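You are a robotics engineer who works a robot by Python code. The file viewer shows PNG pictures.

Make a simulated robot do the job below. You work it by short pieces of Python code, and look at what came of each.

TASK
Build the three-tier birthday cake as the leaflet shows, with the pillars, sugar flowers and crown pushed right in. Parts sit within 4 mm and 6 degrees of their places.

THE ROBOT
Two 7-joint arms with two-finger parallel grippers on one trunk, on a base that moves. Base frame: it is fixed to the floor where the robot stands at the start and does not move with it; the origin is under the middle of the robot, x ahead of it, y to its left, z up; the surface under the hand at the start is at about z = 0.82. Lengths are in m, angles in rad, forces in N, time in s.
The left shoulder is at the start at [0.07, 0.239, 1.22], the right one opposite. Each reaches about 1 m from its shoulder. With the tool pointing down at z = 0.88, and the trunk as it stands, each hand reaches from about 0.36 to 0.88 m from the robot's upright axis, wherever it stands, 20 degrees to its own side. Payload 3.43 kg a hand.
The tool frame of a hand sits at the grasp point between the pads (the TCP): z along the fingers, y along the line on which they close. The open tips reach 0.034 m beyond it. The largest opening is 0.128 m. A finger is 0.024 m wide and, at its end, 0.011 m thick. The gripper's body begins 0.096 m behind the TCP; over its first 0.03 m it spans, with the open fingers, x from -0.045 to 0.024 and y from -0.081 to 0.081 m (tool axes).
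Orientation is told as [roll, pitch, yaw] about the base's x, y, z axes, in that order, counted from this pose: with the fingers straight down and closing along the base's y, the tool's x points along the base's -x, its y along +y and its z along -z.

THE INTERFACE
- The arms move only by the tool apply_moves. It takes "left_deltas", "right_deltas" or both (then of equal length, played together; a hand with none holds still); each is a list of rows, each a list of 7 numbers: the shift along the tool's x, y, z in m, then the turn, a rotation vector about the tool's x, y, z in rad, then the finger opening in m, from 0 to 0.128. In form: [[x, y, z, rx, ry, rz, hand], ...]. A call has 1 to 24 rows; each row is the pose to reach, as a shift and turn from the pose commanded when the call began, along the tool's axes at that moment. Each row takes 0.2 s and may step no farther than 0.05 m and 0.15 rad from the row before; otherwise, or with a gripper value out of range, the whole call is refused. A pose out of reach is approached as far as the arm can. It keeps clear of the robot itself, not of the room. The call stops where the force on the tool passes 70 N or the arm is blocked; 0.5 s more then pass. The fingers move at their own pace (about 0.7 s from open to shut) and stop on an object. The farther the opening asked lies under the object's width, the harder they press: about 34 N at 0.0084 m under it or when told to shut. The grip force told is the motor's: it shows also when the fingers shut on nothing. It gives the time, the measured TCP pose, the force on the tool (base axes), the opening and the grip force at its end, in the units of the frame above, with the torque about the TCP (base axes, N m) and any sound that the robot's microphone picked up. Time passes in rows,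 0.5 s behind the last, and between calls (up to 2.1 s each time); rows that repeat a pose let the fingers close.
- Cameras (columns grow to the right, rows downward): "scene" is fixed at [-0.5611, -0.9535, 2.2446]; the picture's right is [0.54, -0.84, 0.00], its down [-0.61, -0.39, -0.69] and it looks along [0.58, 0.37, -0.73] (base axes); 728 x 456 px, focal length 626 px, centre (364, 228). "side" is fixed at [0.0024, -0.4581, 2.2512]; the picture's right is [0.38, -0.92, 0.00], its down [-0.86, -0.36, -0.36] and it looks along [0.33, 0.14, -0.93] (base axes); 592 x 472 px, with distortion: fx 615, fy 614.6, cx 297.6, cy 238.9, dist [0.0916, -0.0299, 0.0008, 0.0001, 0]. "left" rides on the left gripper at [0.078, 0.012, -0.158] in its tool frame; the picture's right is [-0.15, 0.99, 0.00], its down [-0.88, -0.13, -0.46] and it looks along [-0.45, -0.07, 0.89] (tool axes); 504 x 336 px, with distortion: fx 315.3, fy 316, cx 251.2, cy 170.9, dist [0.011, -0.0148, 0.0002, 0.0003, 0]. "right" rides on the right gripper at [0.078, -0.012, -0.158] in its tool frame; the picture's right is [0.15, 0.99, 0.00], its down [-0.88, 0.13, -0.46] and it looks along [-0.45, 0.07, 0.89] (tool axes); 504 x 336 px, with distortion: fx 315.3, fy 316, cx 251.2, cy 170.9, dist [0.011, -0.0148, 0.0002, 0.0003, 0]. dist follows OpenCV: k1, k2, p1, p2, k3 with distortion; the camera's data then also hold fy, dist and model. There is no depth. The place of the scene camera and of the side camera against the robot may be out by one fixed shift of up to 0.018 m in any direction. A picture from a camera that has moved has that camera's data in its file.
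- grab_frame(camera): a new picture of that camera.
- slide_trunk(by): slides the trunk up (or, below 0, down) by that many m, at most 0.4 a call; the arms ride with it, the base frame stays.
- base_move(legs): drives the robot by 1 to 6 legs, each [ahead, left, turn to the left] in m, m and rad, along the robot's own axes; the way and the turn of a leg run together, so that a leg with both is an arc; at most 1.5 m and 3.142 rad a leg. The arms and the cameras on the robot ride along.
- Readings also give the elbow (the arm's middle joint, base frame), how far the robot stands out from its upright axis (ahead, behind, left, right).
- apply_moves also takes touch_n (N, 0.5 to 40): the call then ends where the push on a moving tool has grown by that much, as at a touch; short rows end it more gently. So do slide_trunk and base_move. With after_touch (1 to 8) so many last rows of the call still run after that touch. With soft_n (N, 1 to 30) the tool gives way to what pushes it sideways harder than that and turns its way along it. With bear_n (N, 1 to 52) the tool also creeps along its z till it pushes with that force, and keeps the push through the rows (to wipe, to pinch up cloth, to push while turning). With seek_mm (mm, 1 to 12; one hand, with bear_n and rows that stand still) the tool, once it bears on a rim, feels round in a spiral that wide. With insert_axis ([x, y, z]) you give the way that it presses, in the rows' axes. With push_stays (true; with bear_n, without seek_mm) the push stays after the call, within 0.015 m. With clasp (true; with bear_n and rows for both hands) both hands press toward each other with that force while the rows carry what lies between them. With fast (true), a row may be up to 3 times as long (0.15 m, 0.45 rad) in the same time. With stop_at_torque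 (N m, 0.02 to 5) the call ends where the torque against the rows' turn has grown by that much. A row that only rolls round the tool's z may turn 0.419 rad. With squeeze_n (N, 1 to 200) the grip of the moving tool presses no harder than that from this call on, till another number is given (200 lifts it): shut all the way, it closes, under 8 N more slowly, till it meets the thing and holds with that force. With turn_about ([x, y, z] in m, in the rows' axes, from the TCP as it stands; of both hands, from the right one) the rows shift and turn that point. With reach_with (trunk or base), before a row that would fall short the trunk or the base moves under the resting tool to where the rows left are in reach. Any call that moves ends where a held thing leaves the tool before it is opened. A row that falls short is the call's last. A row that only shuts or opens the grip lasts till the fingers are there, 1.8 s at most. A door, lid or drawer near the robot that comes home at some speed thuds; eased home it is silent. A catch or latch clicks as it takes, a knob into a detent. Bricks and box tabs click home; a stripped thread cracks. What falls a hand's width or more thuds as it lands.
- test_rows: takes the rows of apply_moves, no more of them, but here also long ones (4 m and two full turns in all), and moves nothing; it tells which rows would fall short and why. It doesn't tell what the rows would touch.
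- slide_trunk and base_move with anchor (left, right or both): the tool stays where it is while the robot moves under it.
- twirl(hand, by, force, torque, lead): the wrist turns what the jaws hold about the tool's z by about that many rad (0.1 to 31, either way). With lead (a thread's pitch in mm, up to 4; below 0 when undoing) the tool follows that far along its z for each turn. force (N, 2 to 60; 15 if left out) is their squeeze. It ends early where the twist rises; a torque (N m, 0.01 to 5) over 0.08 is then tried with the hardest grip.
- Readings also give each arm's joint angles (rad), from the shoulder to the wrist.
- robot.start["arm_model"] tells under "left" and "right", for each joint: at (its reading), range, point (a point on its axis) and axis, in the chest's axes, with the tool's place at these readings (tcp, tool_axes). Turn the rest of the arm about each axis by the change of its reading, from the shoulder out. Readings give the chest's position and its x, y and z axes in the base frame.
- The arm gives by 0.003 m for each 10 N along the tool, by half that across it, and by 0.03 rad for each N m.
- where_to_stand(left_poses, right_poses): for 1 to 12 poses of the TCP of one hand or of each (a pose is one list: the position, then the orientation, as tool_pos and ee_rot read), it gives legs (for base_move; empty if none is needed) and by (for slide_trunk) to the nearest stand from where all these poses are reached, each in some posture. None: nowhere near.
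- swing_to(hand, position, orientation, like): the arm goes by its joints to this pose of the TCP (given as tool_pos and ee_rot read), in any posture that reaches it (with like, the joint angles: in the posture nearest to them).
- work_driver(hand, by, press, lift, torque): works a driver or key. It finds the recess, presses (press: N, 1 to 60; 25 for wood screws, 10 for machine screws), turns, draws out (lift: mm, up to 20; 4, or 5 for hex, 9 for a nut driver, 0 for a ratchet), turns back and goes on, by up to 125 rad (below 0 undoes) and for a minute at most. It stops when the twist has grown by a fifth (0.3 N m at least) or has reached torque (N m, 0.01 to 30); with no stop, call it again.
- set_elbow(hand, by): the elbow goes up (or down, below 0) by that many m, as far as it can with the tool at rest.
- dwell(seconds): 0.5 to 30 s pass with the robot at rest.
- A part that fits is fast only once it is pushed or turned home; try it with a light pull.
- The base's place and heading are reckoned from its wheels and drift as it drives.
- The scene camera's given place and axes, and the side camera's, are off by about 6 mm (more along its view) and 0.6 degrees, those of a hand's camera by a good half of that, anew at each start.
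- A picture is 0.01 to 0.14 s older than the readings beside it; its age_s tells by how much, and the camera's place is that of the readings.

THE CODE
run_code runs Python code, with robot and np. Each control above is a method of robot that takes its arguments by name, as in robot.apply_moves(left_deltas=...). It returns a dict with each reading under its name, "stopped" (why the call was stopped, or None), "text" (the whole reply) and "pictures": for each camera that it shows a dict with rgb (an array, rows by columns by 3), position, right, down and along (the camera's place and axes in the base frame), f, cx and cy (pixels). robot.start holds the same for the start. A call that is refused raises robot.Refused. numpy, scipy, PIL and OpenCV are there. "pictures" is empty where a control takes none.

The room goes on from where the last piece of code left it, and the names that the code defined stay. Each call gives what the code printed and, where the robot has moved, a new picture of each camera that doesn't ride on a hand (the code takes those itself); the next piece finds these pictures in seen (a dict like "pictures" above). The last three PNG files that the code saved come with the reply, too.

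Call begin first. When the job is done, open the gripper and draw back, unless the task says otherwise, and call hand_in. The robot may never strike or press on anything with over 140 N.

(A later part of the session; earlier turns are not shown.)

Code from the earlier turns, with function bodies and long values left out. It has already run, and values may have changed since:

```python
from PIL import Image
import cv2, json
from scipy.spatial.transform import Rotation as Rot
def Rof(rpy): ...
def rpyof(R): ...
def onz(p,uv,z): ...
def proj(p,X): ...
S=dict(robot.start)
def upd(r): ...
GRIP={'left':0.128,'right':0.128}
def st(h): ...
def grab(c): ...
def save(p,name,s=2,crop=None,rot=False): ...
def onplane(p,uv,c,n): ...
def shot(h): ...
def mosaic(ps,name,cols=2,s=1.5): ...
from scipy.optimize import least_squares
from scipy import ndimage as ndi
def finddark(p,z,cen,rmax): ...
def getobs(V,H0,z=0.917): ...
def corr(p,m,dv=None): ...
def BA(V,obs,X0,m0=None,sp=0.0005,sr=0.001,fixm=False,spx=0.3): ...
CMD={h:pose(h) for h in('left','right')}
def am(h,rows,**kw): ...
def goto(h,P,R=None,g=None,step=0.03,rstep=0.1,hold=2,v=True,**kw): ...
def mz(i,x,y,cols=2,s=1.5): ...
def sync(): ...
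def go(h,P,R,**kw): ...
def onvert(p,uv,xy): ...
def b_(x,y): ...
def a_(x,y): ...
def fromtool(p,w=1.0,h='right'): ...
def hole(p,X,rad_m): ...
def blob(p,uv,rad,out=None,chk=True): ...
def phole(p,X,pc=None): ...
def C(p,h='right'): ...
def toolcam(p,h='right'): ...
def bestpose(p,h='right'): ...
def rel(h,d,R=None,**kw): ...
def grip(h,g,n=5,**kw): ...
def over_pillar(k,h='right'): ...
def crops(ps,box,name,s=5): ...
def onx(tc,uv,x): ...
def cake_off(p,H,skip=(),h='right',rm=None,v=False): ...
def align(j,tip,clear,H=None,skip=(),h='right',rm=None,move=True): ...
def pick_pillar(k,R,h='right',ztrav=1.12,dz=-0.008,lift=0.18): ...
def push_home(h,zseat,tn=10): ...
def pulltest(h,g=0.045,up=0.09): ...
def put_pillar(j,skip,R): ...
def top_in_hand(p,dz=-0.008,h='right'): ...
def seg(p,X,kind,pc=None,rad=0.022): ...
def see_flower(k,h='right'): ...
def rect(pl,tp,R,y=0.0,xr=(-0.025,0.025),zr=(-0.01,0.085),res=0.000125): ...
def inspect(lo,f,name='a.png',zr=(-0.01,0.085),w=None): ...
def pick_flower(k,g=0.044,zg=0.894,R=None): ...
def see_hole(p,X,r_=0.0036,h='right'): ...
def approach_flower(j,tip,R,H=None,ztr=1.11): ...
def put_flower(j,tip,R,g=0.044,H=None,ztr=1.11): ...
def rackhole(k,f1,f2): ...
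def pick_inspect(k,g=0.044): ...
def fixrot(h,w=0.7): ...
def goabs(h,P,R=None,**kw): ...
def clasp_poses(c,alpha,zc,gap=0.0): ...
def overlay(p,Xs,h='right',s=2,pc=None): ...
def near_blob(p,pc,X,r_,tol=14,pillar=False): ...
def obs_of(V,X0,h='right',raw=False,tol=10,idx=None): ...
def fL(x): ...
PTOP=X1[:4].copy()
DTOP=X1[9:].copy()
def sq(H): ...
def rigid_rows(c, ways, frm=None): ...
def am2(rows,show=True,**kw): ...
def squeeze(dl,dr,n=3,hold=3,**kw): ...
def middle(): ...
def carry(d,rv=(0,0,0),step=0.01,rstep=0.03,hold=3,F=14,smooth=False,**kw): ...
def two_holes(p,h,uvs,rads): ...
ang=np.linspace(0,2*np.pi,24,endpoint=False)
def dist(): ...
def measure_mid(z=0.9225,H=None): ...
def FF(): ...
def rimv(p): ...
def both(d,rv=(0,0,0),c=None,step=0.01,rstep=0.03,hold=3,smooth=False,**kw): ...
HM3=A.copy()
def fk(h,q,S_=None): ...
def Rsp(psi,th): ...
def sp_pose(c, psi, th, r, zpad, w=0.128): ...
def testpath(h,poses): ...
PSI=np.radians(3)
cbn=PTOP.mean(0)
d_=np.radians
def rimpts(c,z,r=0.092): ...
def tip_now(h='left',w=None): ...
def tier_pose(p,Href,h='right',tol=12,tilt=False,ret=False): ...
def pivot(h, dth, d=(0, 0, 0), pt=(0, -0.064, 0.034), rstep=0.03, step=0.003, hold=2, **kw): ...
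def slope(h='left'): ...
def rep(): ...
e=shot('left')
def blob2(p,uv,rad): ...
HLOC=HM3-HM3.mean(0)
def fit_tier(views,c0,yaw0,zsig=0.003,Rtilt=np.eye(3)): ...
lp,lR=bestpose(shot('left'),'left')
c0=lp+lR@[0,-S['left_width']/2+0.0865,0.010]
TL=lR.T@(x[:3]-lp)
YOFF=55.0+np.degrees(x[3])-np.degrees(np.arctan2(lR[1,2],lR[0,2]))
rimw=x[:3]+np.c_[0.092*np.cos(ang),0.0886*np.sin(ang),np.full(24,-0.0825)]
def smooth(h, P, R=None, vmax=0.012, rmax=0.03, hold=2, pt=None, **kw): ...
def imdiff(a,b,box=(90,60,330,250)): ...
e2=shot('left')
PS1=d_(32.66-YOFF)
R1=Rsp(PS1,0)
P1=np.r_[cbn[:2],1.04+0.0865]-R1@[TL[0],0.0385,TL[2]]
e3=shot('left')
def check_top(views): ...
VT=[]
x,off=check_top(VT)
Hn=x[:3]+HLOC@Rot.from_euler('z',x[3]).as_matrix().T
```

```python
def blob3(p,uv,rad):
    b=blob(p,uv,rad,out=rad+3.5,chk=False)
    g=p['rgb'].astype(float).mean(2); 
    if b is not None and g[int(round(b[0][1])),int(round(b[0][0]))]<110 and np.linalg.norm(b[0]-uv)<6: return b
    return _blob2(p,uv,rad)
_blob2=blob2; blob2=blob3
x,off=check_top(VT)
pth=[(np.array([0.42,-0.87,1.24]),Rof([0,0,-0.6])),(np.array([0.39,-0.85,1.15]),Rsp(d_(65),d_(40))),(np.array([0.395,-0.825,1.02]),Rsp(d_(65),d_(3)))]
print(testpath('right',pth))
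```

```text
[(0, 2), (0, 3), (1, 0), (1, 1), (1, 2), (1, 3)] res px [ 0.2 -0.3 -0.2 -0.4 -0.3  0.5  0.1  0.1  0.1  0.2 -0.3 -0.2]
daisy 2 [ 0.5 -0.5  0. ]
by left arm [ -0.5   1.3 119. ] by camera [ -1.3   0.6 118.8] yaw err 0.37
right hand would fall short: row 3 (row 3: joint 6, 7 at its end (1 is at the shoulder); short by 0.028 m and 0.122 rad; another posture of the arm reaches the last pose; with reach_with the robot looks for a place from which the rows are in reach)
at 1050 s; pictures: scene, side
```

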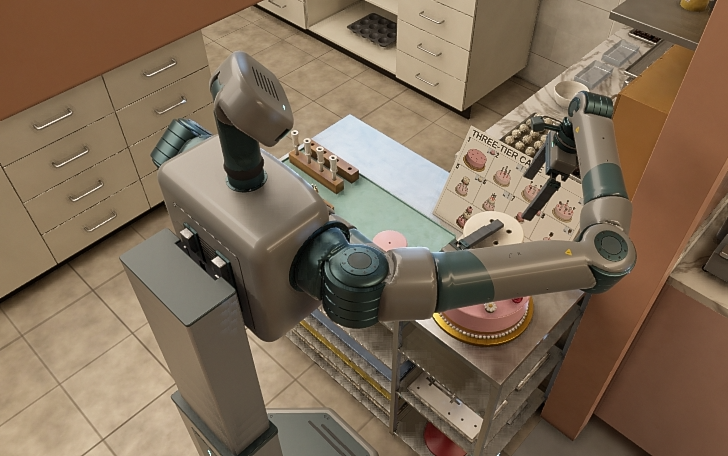

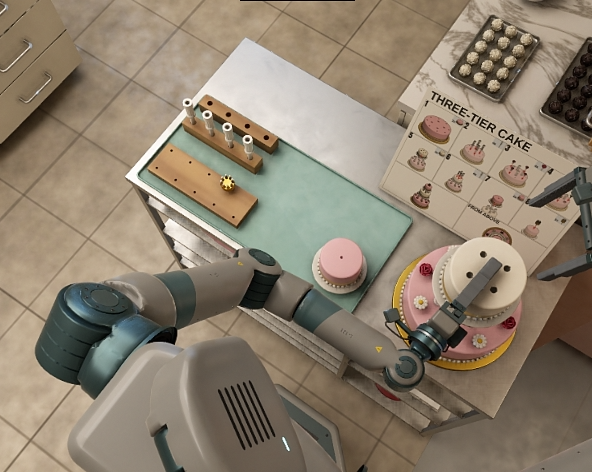

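```python
RZ=np.diag([-1.,-1,1])
pth=[(np.array([0.42,-0.87,1.24]),Rof([0,0,-2.6])),(np.array([0.38,-0.84,1.18]),Rsp(d_(48),d_(60))@RZ),(np.array([0.35,-0.81,1.08]),Rsp(d_(48),d_(20))@RZ),(np.array([0.35,-0.80,1.01]),Rsp(d_(48),d_(2))@RZ)]
def testchain(h,poses):
    p0,Rr=CMD[h]; rows=[]; prev=np.zeros(3)
    for P,R in poses:
        rv=Rot.from_matrix(Rr.T@R).as_rotvec(); a=np.linalg.norm(rv); alt=rv-2*np.pi*rv/max(a,1e-9)
        rv=rv if np.linalg.norm(rv-prev)<np.linalg.norm(alt-prev) else alt; prev=rv
        rows.append([float(x) for x in np.r_[Rr.T@(P-p0),rv,GRIP[h]]])
    return robot.test_rows(**{h+'_deltas':rows})['text']
print(testchain('right',pth))
pth2=[(np.array([0.42,-0.87,1.24]),Rof([0,0,-0.8])),(np.array([0.37,-0.84,1.15]),Rsp(d_(52),d_(40))),(np.array([0.37,-0.82,1.02]),Rsp(d_(52),d_(3)))]
print(testchain('right',pth2))
```

```text
every row is in reach
right hand would fall short: row 3 (row 3: joint 7 at its end (1 is at the shoulder); short by 0.004 m and 0.017 rad; another posture of the arm reaches the last pose; with reach_with the robot looks for a place from which the rows are in reach)
at 1050 s; pictures: scene, side
```

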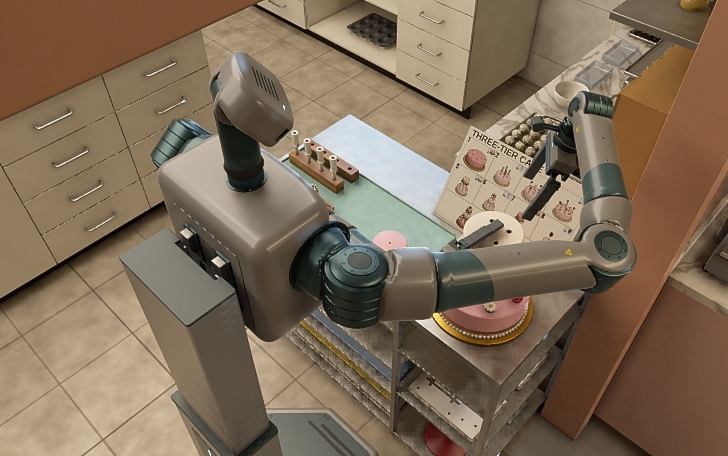

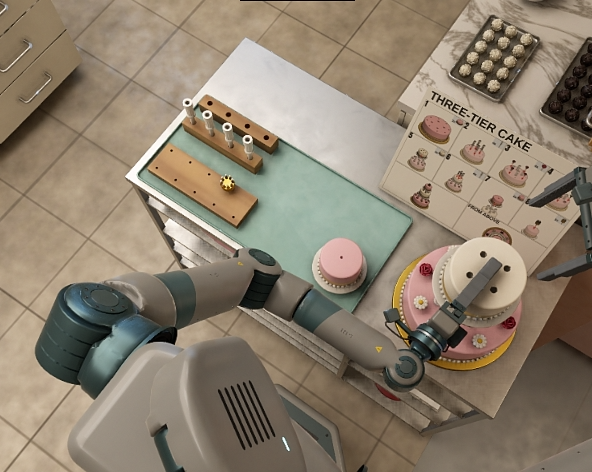

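```python
for P,R in pth: goabs('right',P,R,step=0.02,rstep=0.08)
upd(robot.dwell(seconds=0.5)); a=shot('right'); print(st('left')[:140],imdiff(e,shot('left')),S['right_elbow'])
def side(p,name,s=5,box=(120,0,400,230),k=1,marks=None):
    im=overlay(p,[] if marks is None else marks,s=s); im=im[box[1]*s:box[3]*s,box[0]*s:box[2]*s]; Image.fromarray(np.rot90(im,k).copy()).save(name)
side(a,'a.png',4,(60,0,440,260),-1,PTOP)
```

```text
left p=[ 0.4637 -0.6392  1.0723] rpy=[ 1.565 -0.002 -1.911] F=[-0.6, -0.6, -9.0] T=[0.05, 0.12, 0.0] w=0.0966 gf=3.5 t=1064.9 stop=None [-0.11  0.06] [-0.0523, -0.988, 1.2593]
at 1065 s; pictures: scene, side, a.png
```

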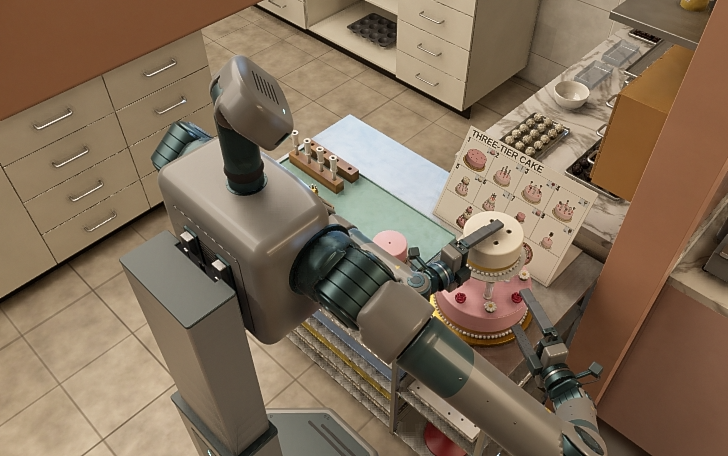

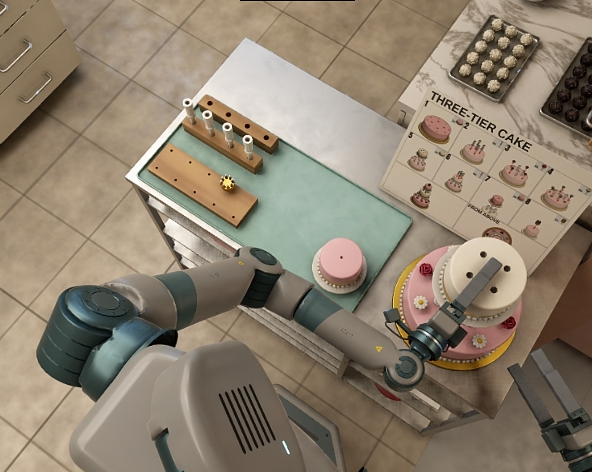

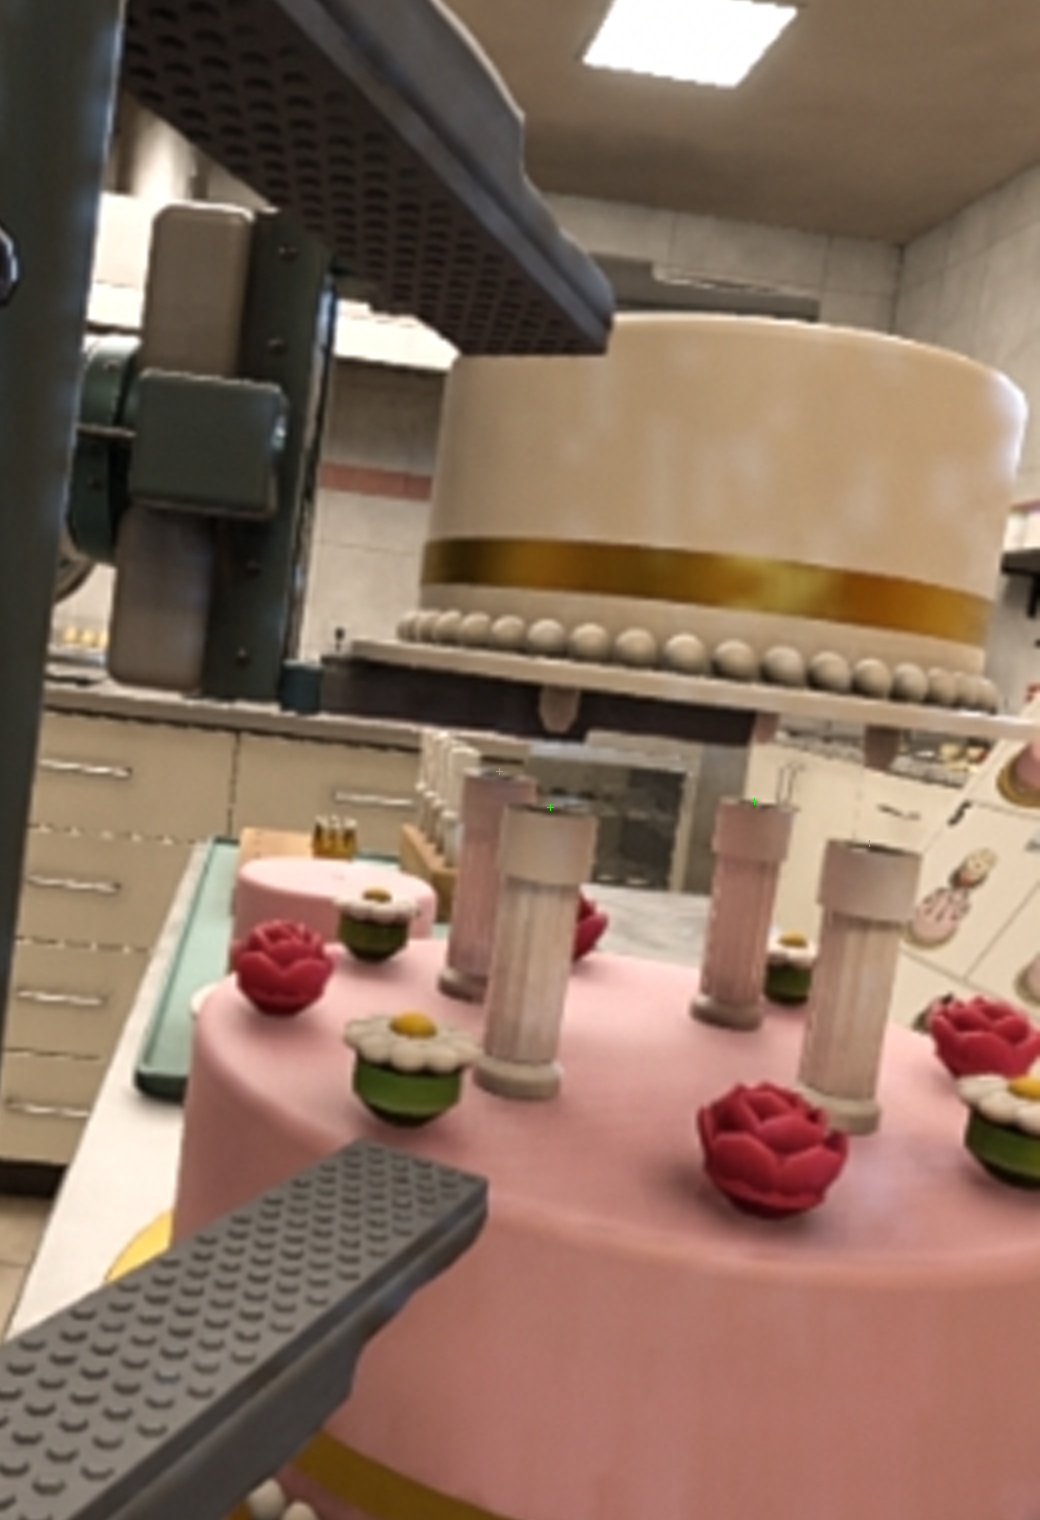

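```python
rel('left',[0.001,-0.0009,1.0075-tip_now()[2]],step=0.003,hold=3); print(st('left')[:140],tip_now())
a=shot('right')
def level_view(p,c,name=None,w=0.11,zr=(0.96,1.03),res=0.00015,marks=(),h='right'):
    pc=C(p,h); n=np.r_[(c-pc['position'])[:2],0]; n/=np.linalg.norm(n); t=np.array([n[1],-n[0],0])
    xs=np.arange(-w,w,res); zs=np.arange(zr[1],zr[0],-res); XX,ZZ=np.meshgrid(xs,zs)
    P=np.r_[c[:2],0]+XX.reshape(-1,1)*t+ZZ.reshape(-1,1)*np.array([0,0,1.]); uv=proj(pc,P).reshape(XX.shape+(2,)).astype(np.float32)
    im=cv2.remap(p['rgb'],uv[...,0],uv[...,1],cv2.INTER_CUBIC)
    for X in marks:
        v=X-pc['position']; Y=pc['position']+v*((np.r_[c[:2],0]-pc['position'])@n)/(v@n); i=int(((Y-np.r_[c[:2],0])@t+w)/res); j=int((zr[1]-Y[2])/res)
        if 0<=i<im.shape[1]: im[::8,i]=(0,255,0); cv2.drawMarker(im,(i,j),(0,255,0),cv2.MARKER_CROSS,12,1)
    if name: Image.fromarray(im).save(name)
    return im
level_view(a,cbn,'a.png',marks=PTOP);
```

```text
left p=[ 0.4656 -0.6411  1.055 ] rpy=[ 1.565 -0.002 -1.911] F=[0.5, 0.3, -8.9] T=[0.08, 0.12, 0.0] w=0.0966 gf=4.1 t=1066.8 stop=None [ 0.4974 -0.6524  1.0065]
at 1067 s; pictures: scene, side, a.png
```

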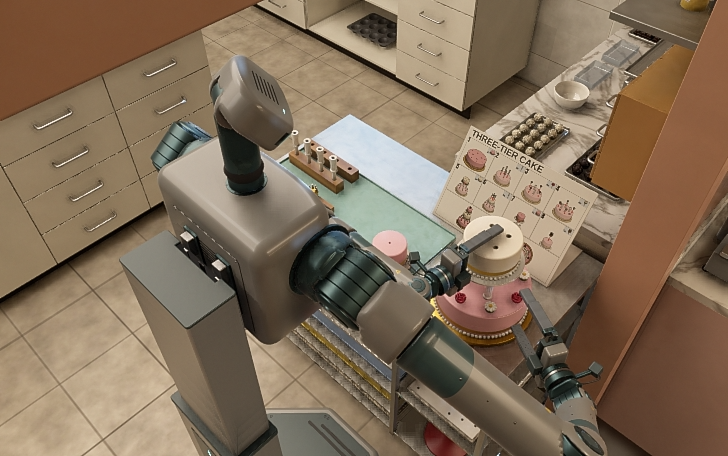

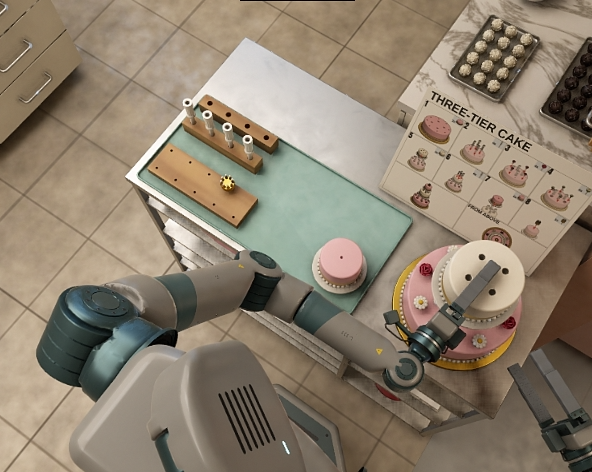

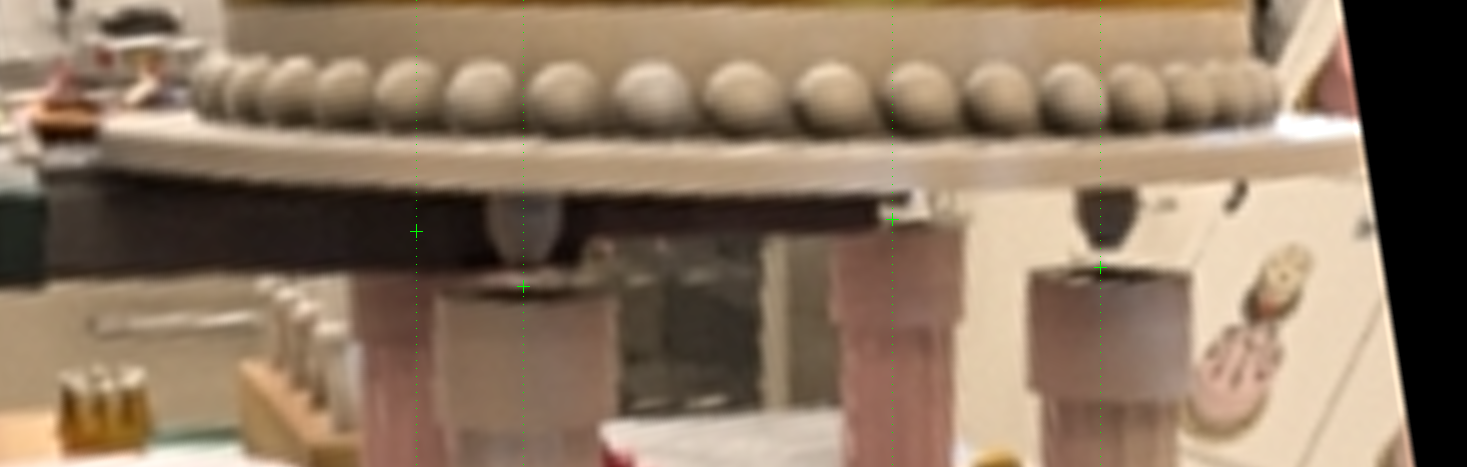

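```python
ims=[]
for i in range(8):
    r=rel('left',[0,0,-0.003],step=0.001,hold=4); print(round(tip_now()[2],4),S['left_ft_force'],S['left_torque'],S['left_width'])
    if i in(2,4): ims.append(level_view(shot('right'),cbn,zr=(0.97,1.025)))
    if S['left_ft_force'][2]>-0.9 and tip_now()[2]<0.993: break
ims.append(level_view(shot('right'),cbn,zr=(0.97,1.025))); Image.fromarray(np.vstack(ims)).save('a.png')
```

```text
1.0036 [0.2, 0.1, -8.1] [0.06, 0.12, 0.02] 0.0966
1.0013 [0.9, 0.4, -7.7] [0.08, 0.08, 0.01] 0.0966
0.9979 [0.5, -0.6, -6.9] [0.0, 0.06, -0.03] 0.0968
0.9959 [0.8, 0.3, -2.9] [-0.05, -0.1, -0.03] 0.0959
0.9941 [-0.4, -0.1, -0.3] [-0.02, 0.01, -0.01] 0.0955
0.9903 [0.5, 0.7, 0.2] [0.01, -0.01, 0.01] 0.0955
at 1077 s; pictures: scene, side, a.png
```

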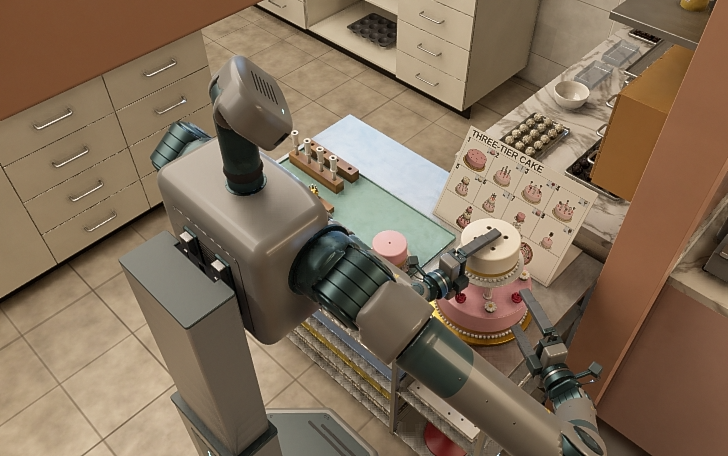

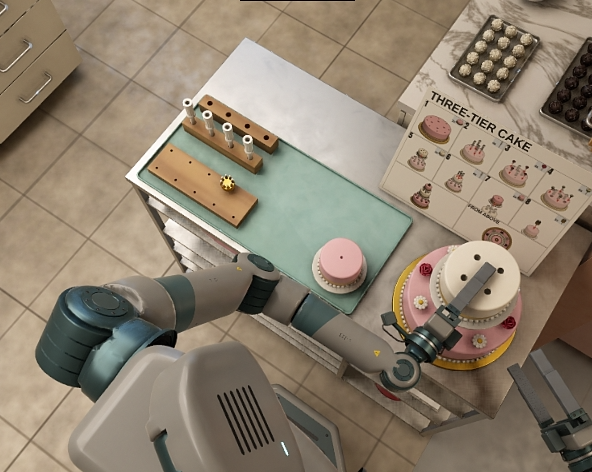

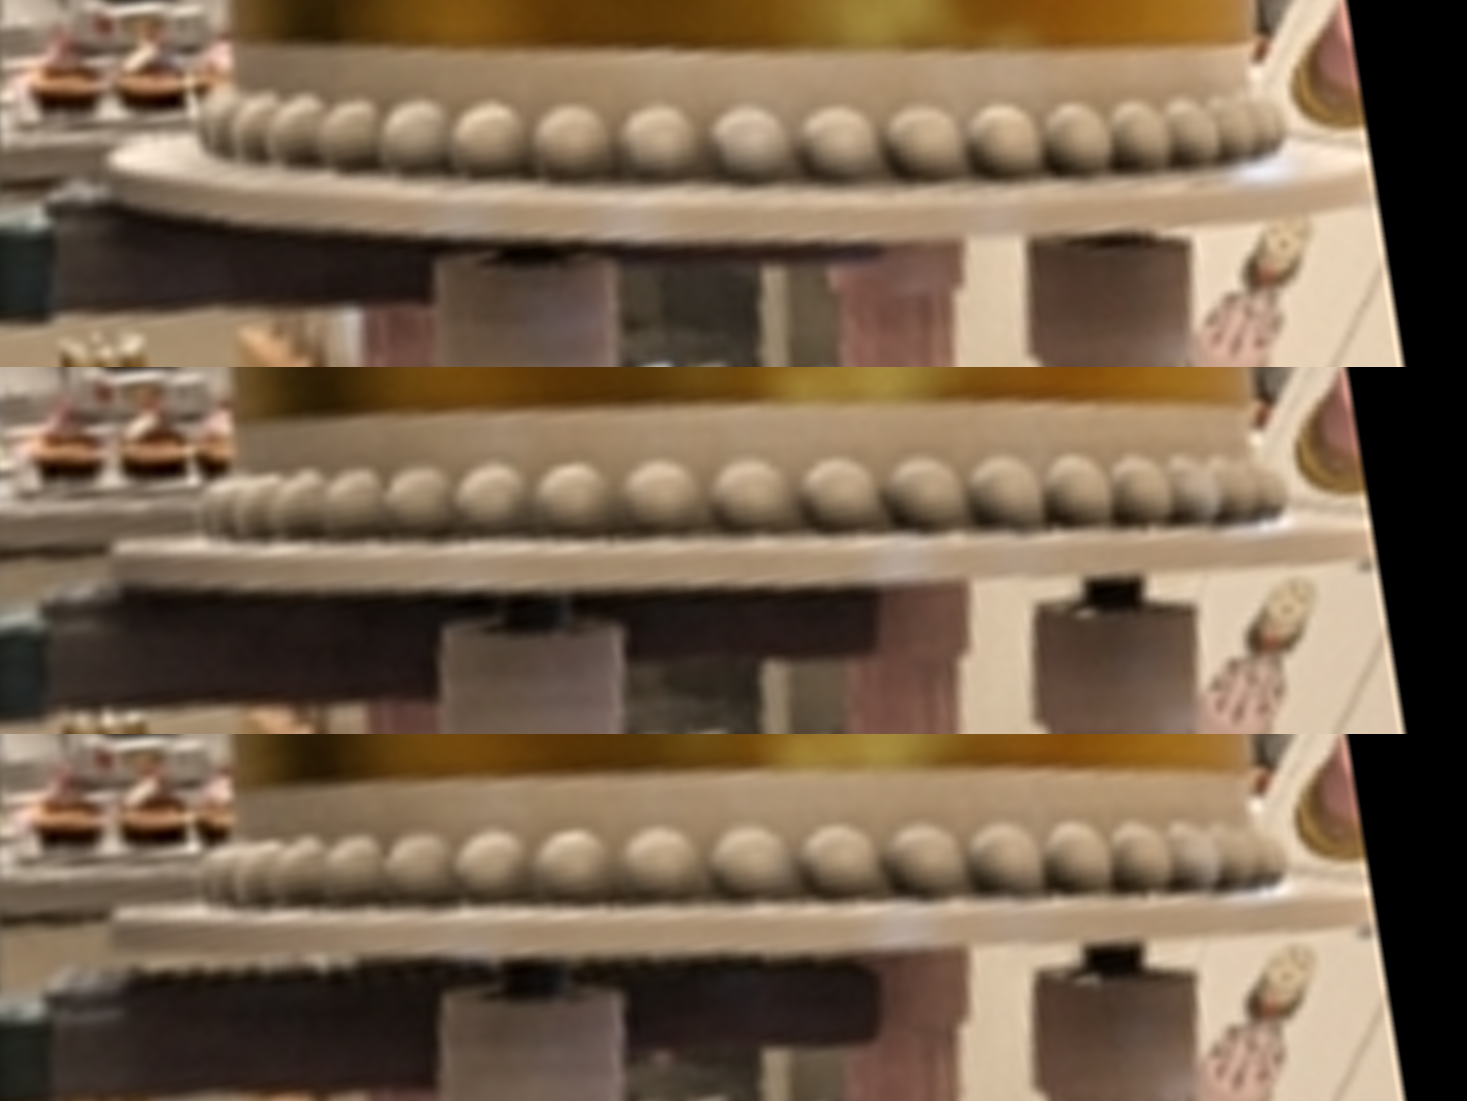

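```python
ims=[level_view(shot('right'),cbn,zr=(0.975,1.02))]
r=rel('left',[0,0,-0.012],step=0.001,touch_n=3); print(round(tip_now()[2],4),S['left_ft_force'],S['left_torque'],S['left_width'])
l0=shot('left'); ims.append(level_view(shot('right'),cbn,zr=(0.975,1.02)))
r=rel('left',[0,0,-0.003],step=0.0015,hold=1); print(round(tip_now()[2],4),S['left_ft_force'],S['left_torque'],S['left_width'])
l1=shot('left'); ims.append(level_view(shot('right'),cbn,zr=(0.975,1.02)))
r=rel('left',[0,0,0.005],step=0.005,hold=2); print(round(tip_now()[2],4),S['left_ft_force'])
l2=shot('left'); ims.append(level_view(shot('right'),cbn,zr=(0.975,1.02))); Image.fromarray(np.vstack(ims)).save('a.png'); mosaic([l0,l1,l2],'m.png',3,1)
```

```text
>> stopped in row 10 (left hand): the force on the tool changed by as much as was asked; the commanded pose now lies on the row's line, as far along as the tool got
0.9849 [0.0, -0.5, 0.4] [0.0, -0.04, 0.0] 0.0958
0.9829 [0.9, 0.1, 0.4] [-0.01, -0.02, 0.02] 0.0954
0.9884 [0.0, -0.2, -0.5]
at 1080 s; pictures: scene, side, a.png, m.png
```

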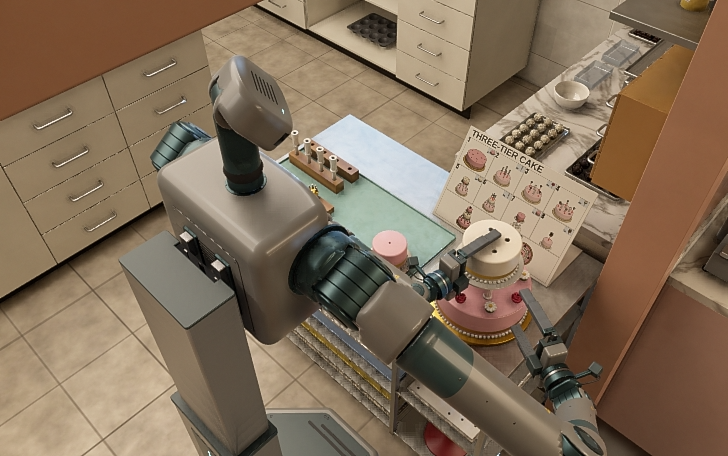

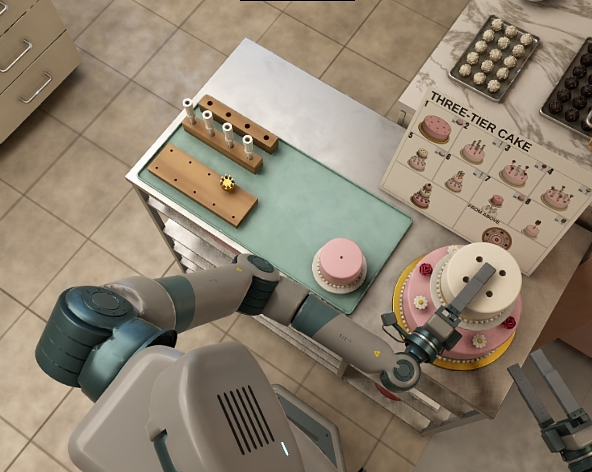

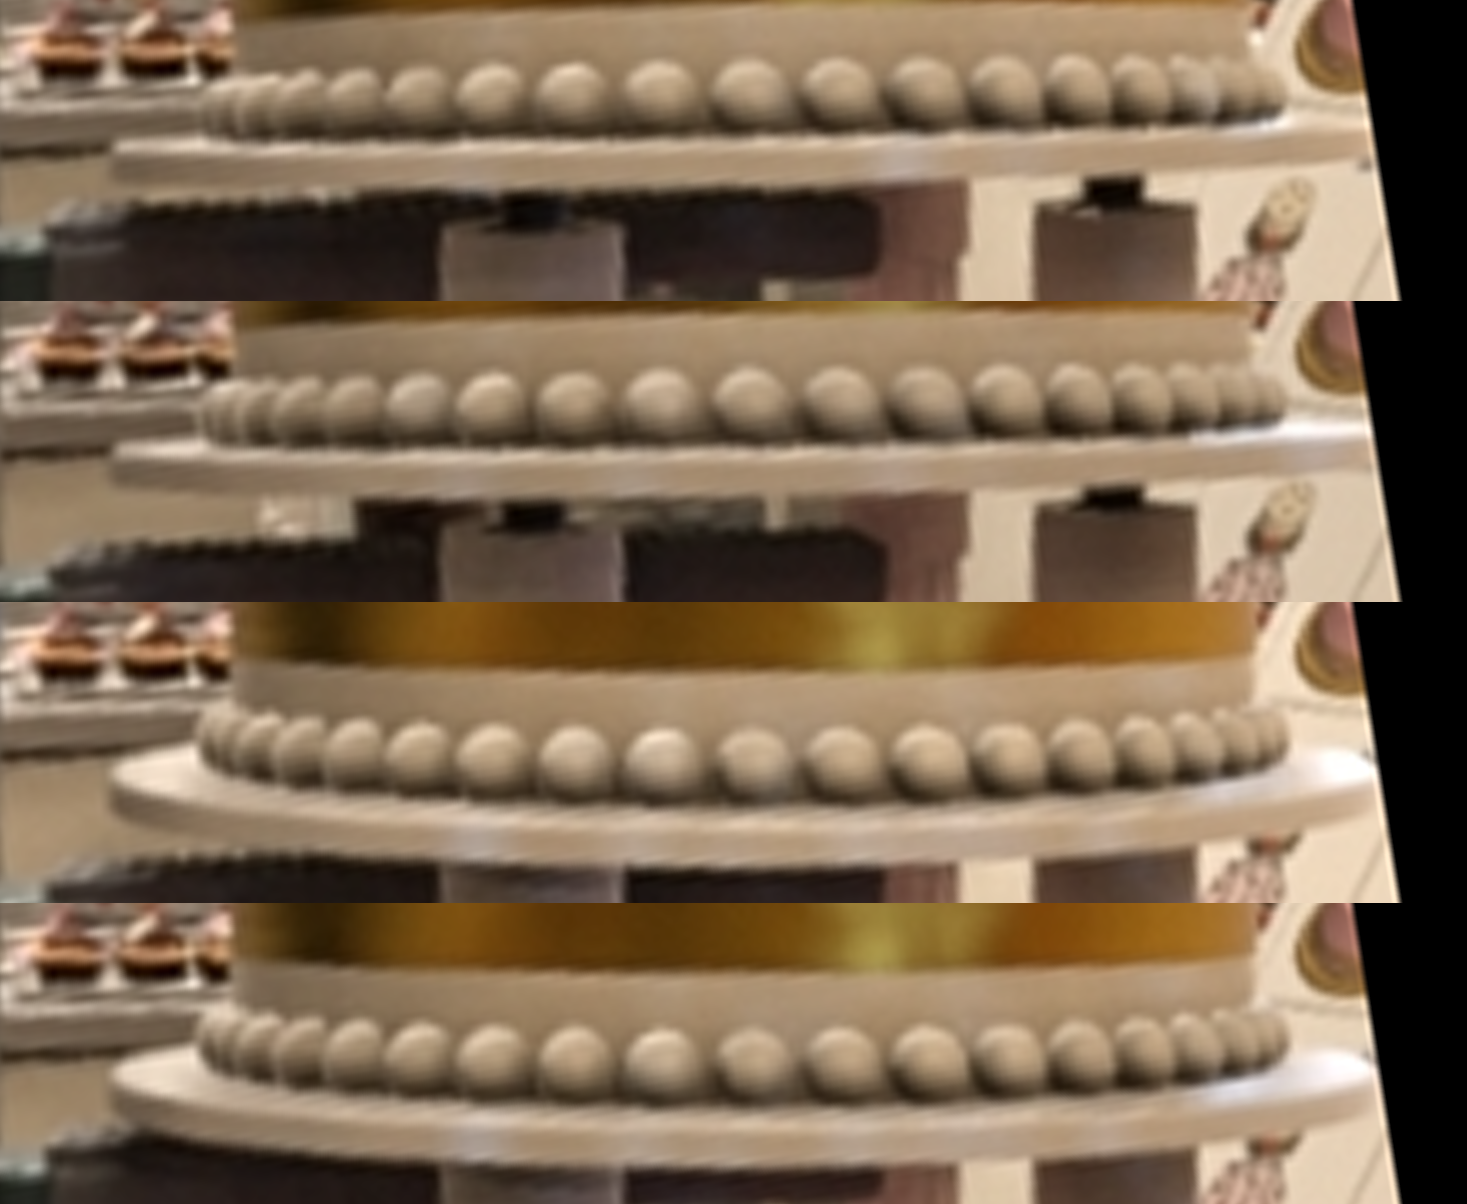

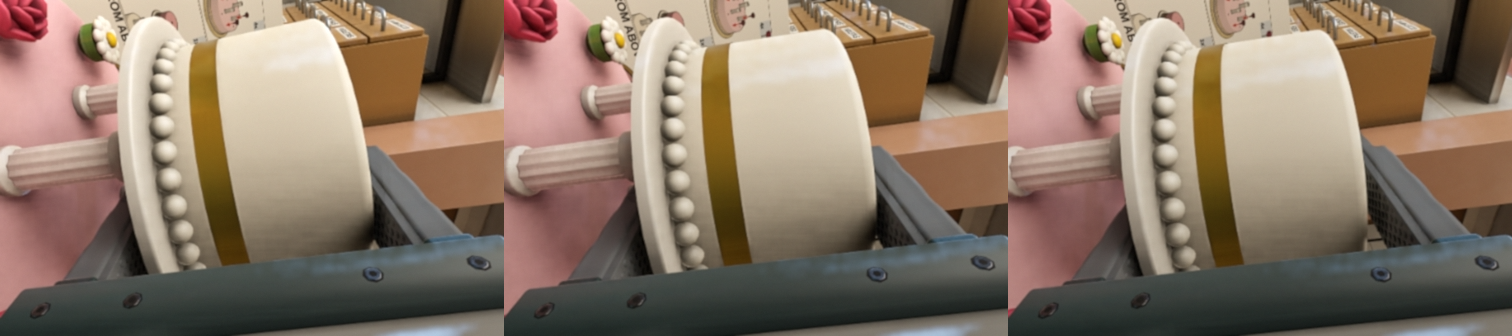

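```python
rel('right',[0,0,0.990-C(shot('right'))['position'][2]],step=0.01,hold=3)
a=shot('right'); print(C(a)['position']); i1=level_view(a,cbn,zr=(0.975,1.02),marks=PTOP)
rel('right',[-0.03,0.012,0],step=0.01,hold=3); b=shot('right'); i2=level_view(b,cbn,zr=(0.975,1.02),marks=PTOP)
Image.fromarray(np.vstack([i1,i2])).save('a.png')
```

```text
[ 0.2995 -0.965   0.9891]
at 1084 s; pictures: scene, side, a.png
```

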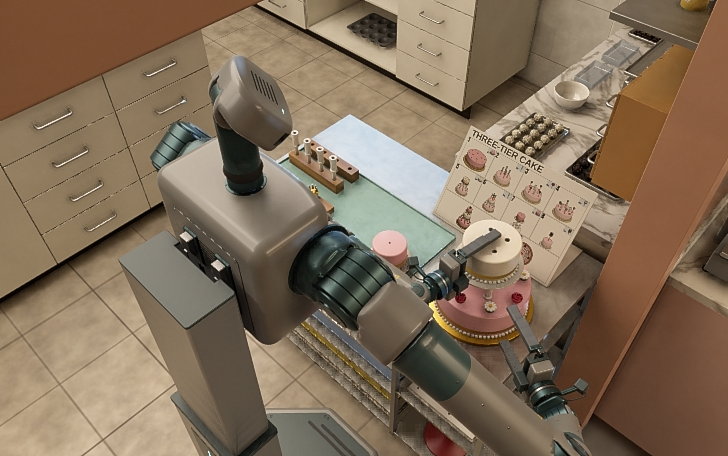

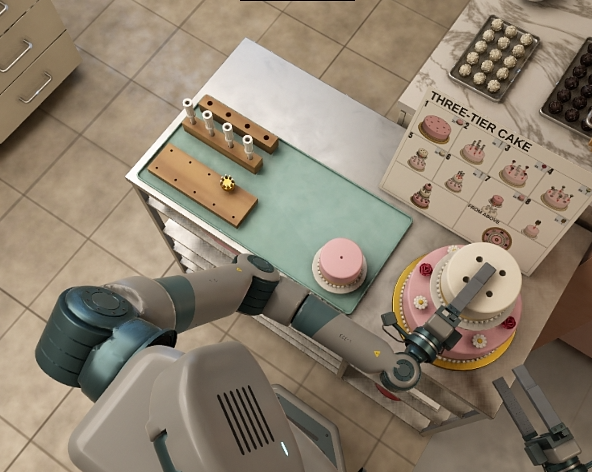

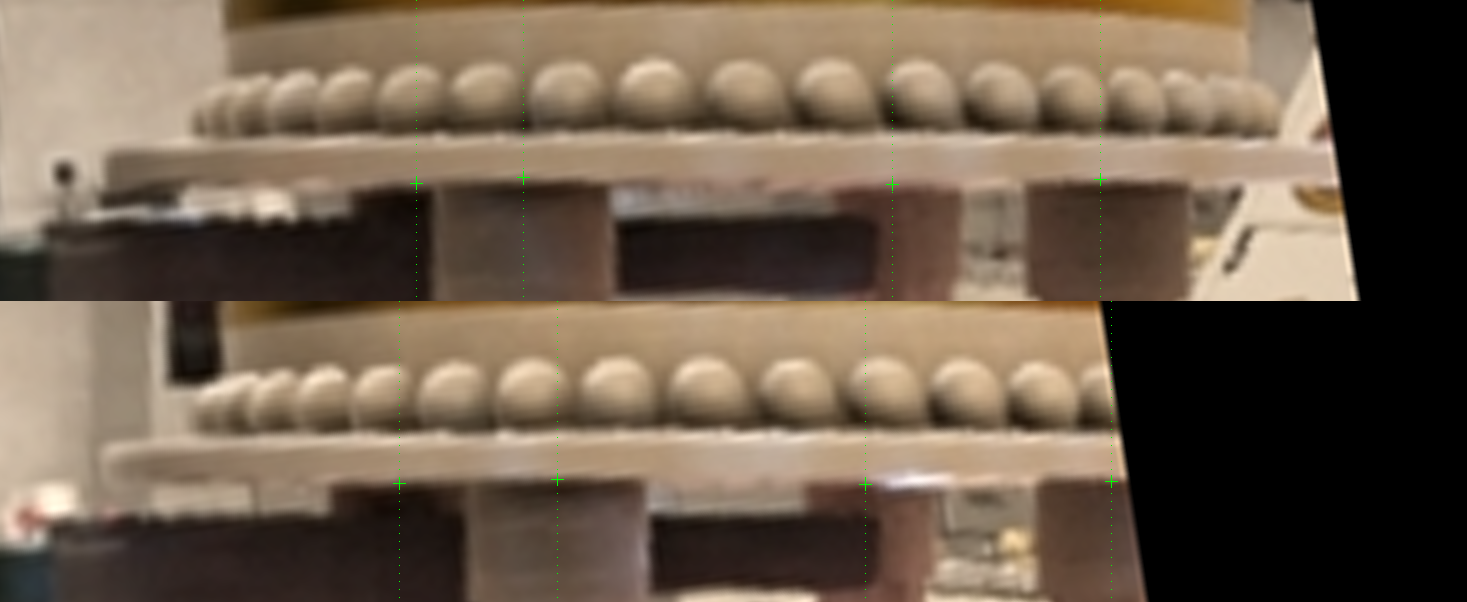

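```python
grip('left',0.108,n=3)
zl=CMD['left'][1][:,2]*[1,1,0]
r=rel('left',-zl*0.135,step=0.005,touch_n=2.5) if False else None
for i in range(3):
    r=rel('left',-zl*0.045,step=0.005,hold=1,touch_n=3); print(st('left')[:130])
    if r['stopped']: raise Exception('touch')
a=shot('right'); level_view(a,cbn,'a.png',zr=(0.975,1.02),marks=PTOP)
print(testchain('left',[(np.array([0.40,-0.42,1.12]),Rsp(d_(-30),d_(10))),(np.array([0.50,-0.22,1.14]),Rsp(d_(-30),d_(45))),(np.array([0.58,-0.02,1.14]),Rof([0,0,-1.6]))]))
```

```text
left p=[ 0.4223 -0.6242  1.0351] rpy=[ 1.567 -0.002 -1.912] F=[0.2, 0.7, 0.2] T=[-0.03, 0.03, 0.02] w=0.1077 gf=0.1 t=1087.2 stop=
left p=[ 0.3815 -0.6077  1.0347] rpy=[ 1.567 -0.002 -1.91 ] F=[-0.1, -0.1, 0.0] T=[0.02, 0.0, 0.02] w=0.1077 gf=0.1 t=1089.4 stop=
left p=[ 0.3373 -0.5921  1.0348] rpy=[ 1.567 -0.002 -1.91 ] F=[-0.1, 0.3, 0.5] T=[-0.02, -0.02, -0.01] w=0.1077 gf=0.1 t=1091.7 st
left hand would fall short: row 2, 3 (row 2: joint 4 at its end (1 is at the shoulder); short by 0.135 m and 0.367 rad; another posture of the arm reaches the last pose; with reach_with the robot looks for a place from which the rows are in reach)
at 1092 s; pictures: scene, side, a.png
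```

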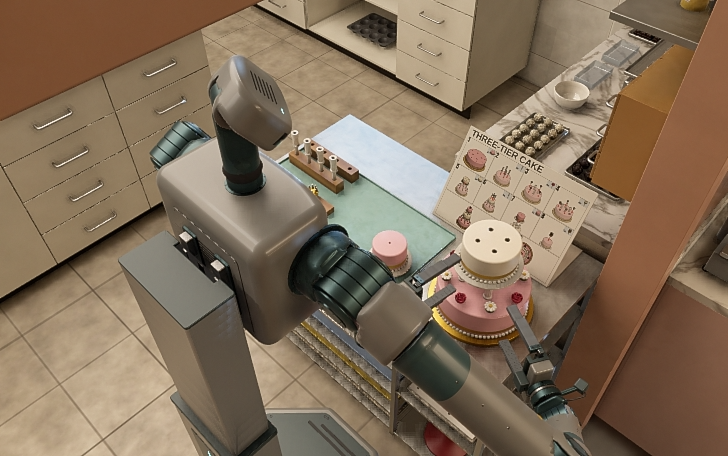

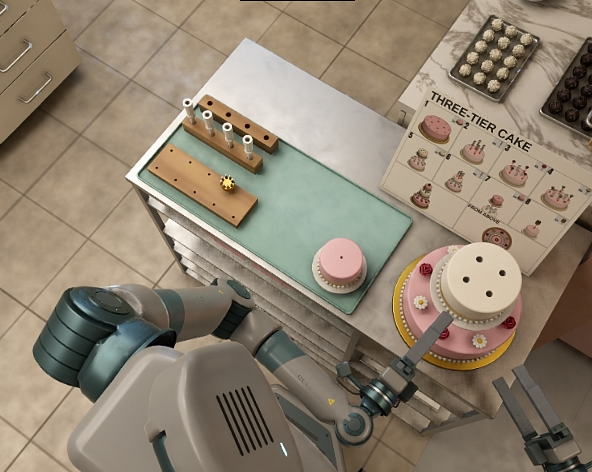

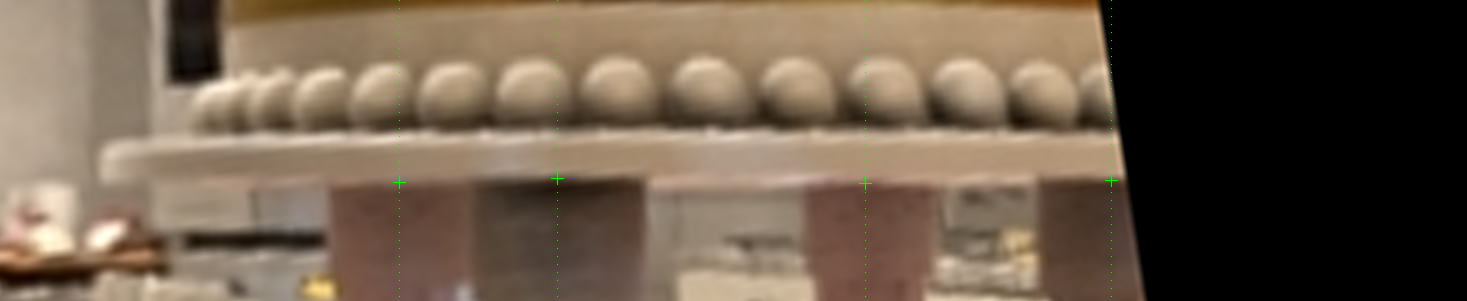

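```python
HT2=np.array([0.4616,-0.3609,0.909])
pthL=[(np.array([0.36,-0.47,1.05]),Rsp(d_(-25),0)),(np.array([0.42,-0.22,1.02]),Rsp(d_(-40),d_(8))),(np.array([0.38,-0.24,0.93]),Rsp(d_(-50),d_(8)))]
print(testchain('left',pthL))
for P,R in pthL[:2]: goabs('left',P,R,step=0.02,g=0.06)
print(st('left'),S['left_elbow'])
print(testchain('left',[(np.array([0.37,-0.23,0.90]),Rsp(d_(-50),d_(3))),(np.array([0.365,-0.235,0.90]),Rof([0,-1.45,-0.9]))]))
```

```text
every row is in reach
left p=[ 0.4197 -0.2202  1.0201] rpy=[ 1.438 -0.001 -2.271] F=[-1.8, 0.3, -0.9] T=[0.01, 0.02, 0.03] w=0.0598 gf=0.1 t=1096.9 stop=None [0.2535, 0.2092, 1.2443]
every row is in reach
at 1097 s; pictures: scene, side
```

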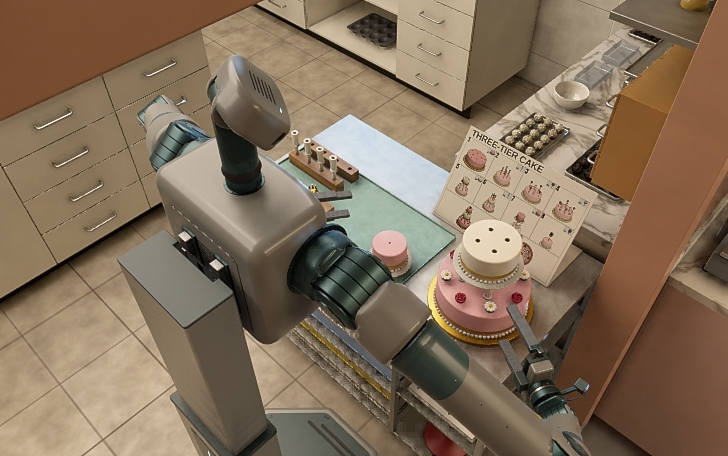

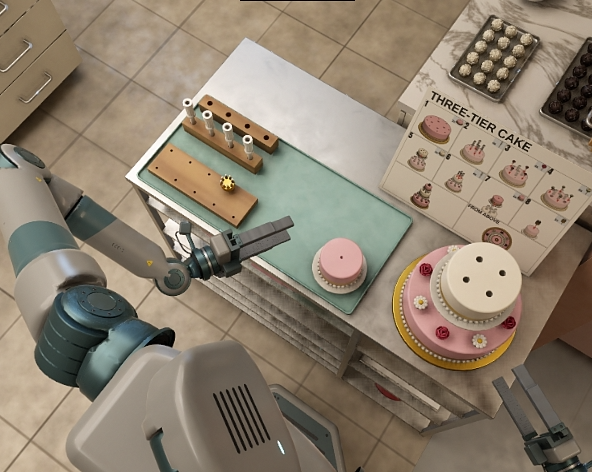

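```python
pthL=[(np.array([0.37,-0.26,0.97]),Rof([0,-1.40,-0.72])),(np.array([0.362,-0.277,0.90]),Rof([0,-1.45,-0.70]))]
print(testchain('left',pthL))
for P,R in pthL: goabs('left',P,R,step=0.015,g=0.128)
tv=shot('left'); print(C(tv,'left')['position'])
pegs=lambda c,a,z,r=0.0366: np.c_[c[0]+r*np.cos(a+np.arange(4)*np.pi/2),c[1]+r*np.sin(a+np.arange(4)*np.pi/2),np.full(4,z)]
level_view(tv,HT2,'a.png',w=0.08,zr=(0.815,0.92),res=0.00012,marks=pegs(HT2,d_(17.6),0.826),h='left');
```

```text
every row is in reach
[ 0.2397 -0.16    0.8376]
at 1103 s; pictures: scene, side, a.png
```

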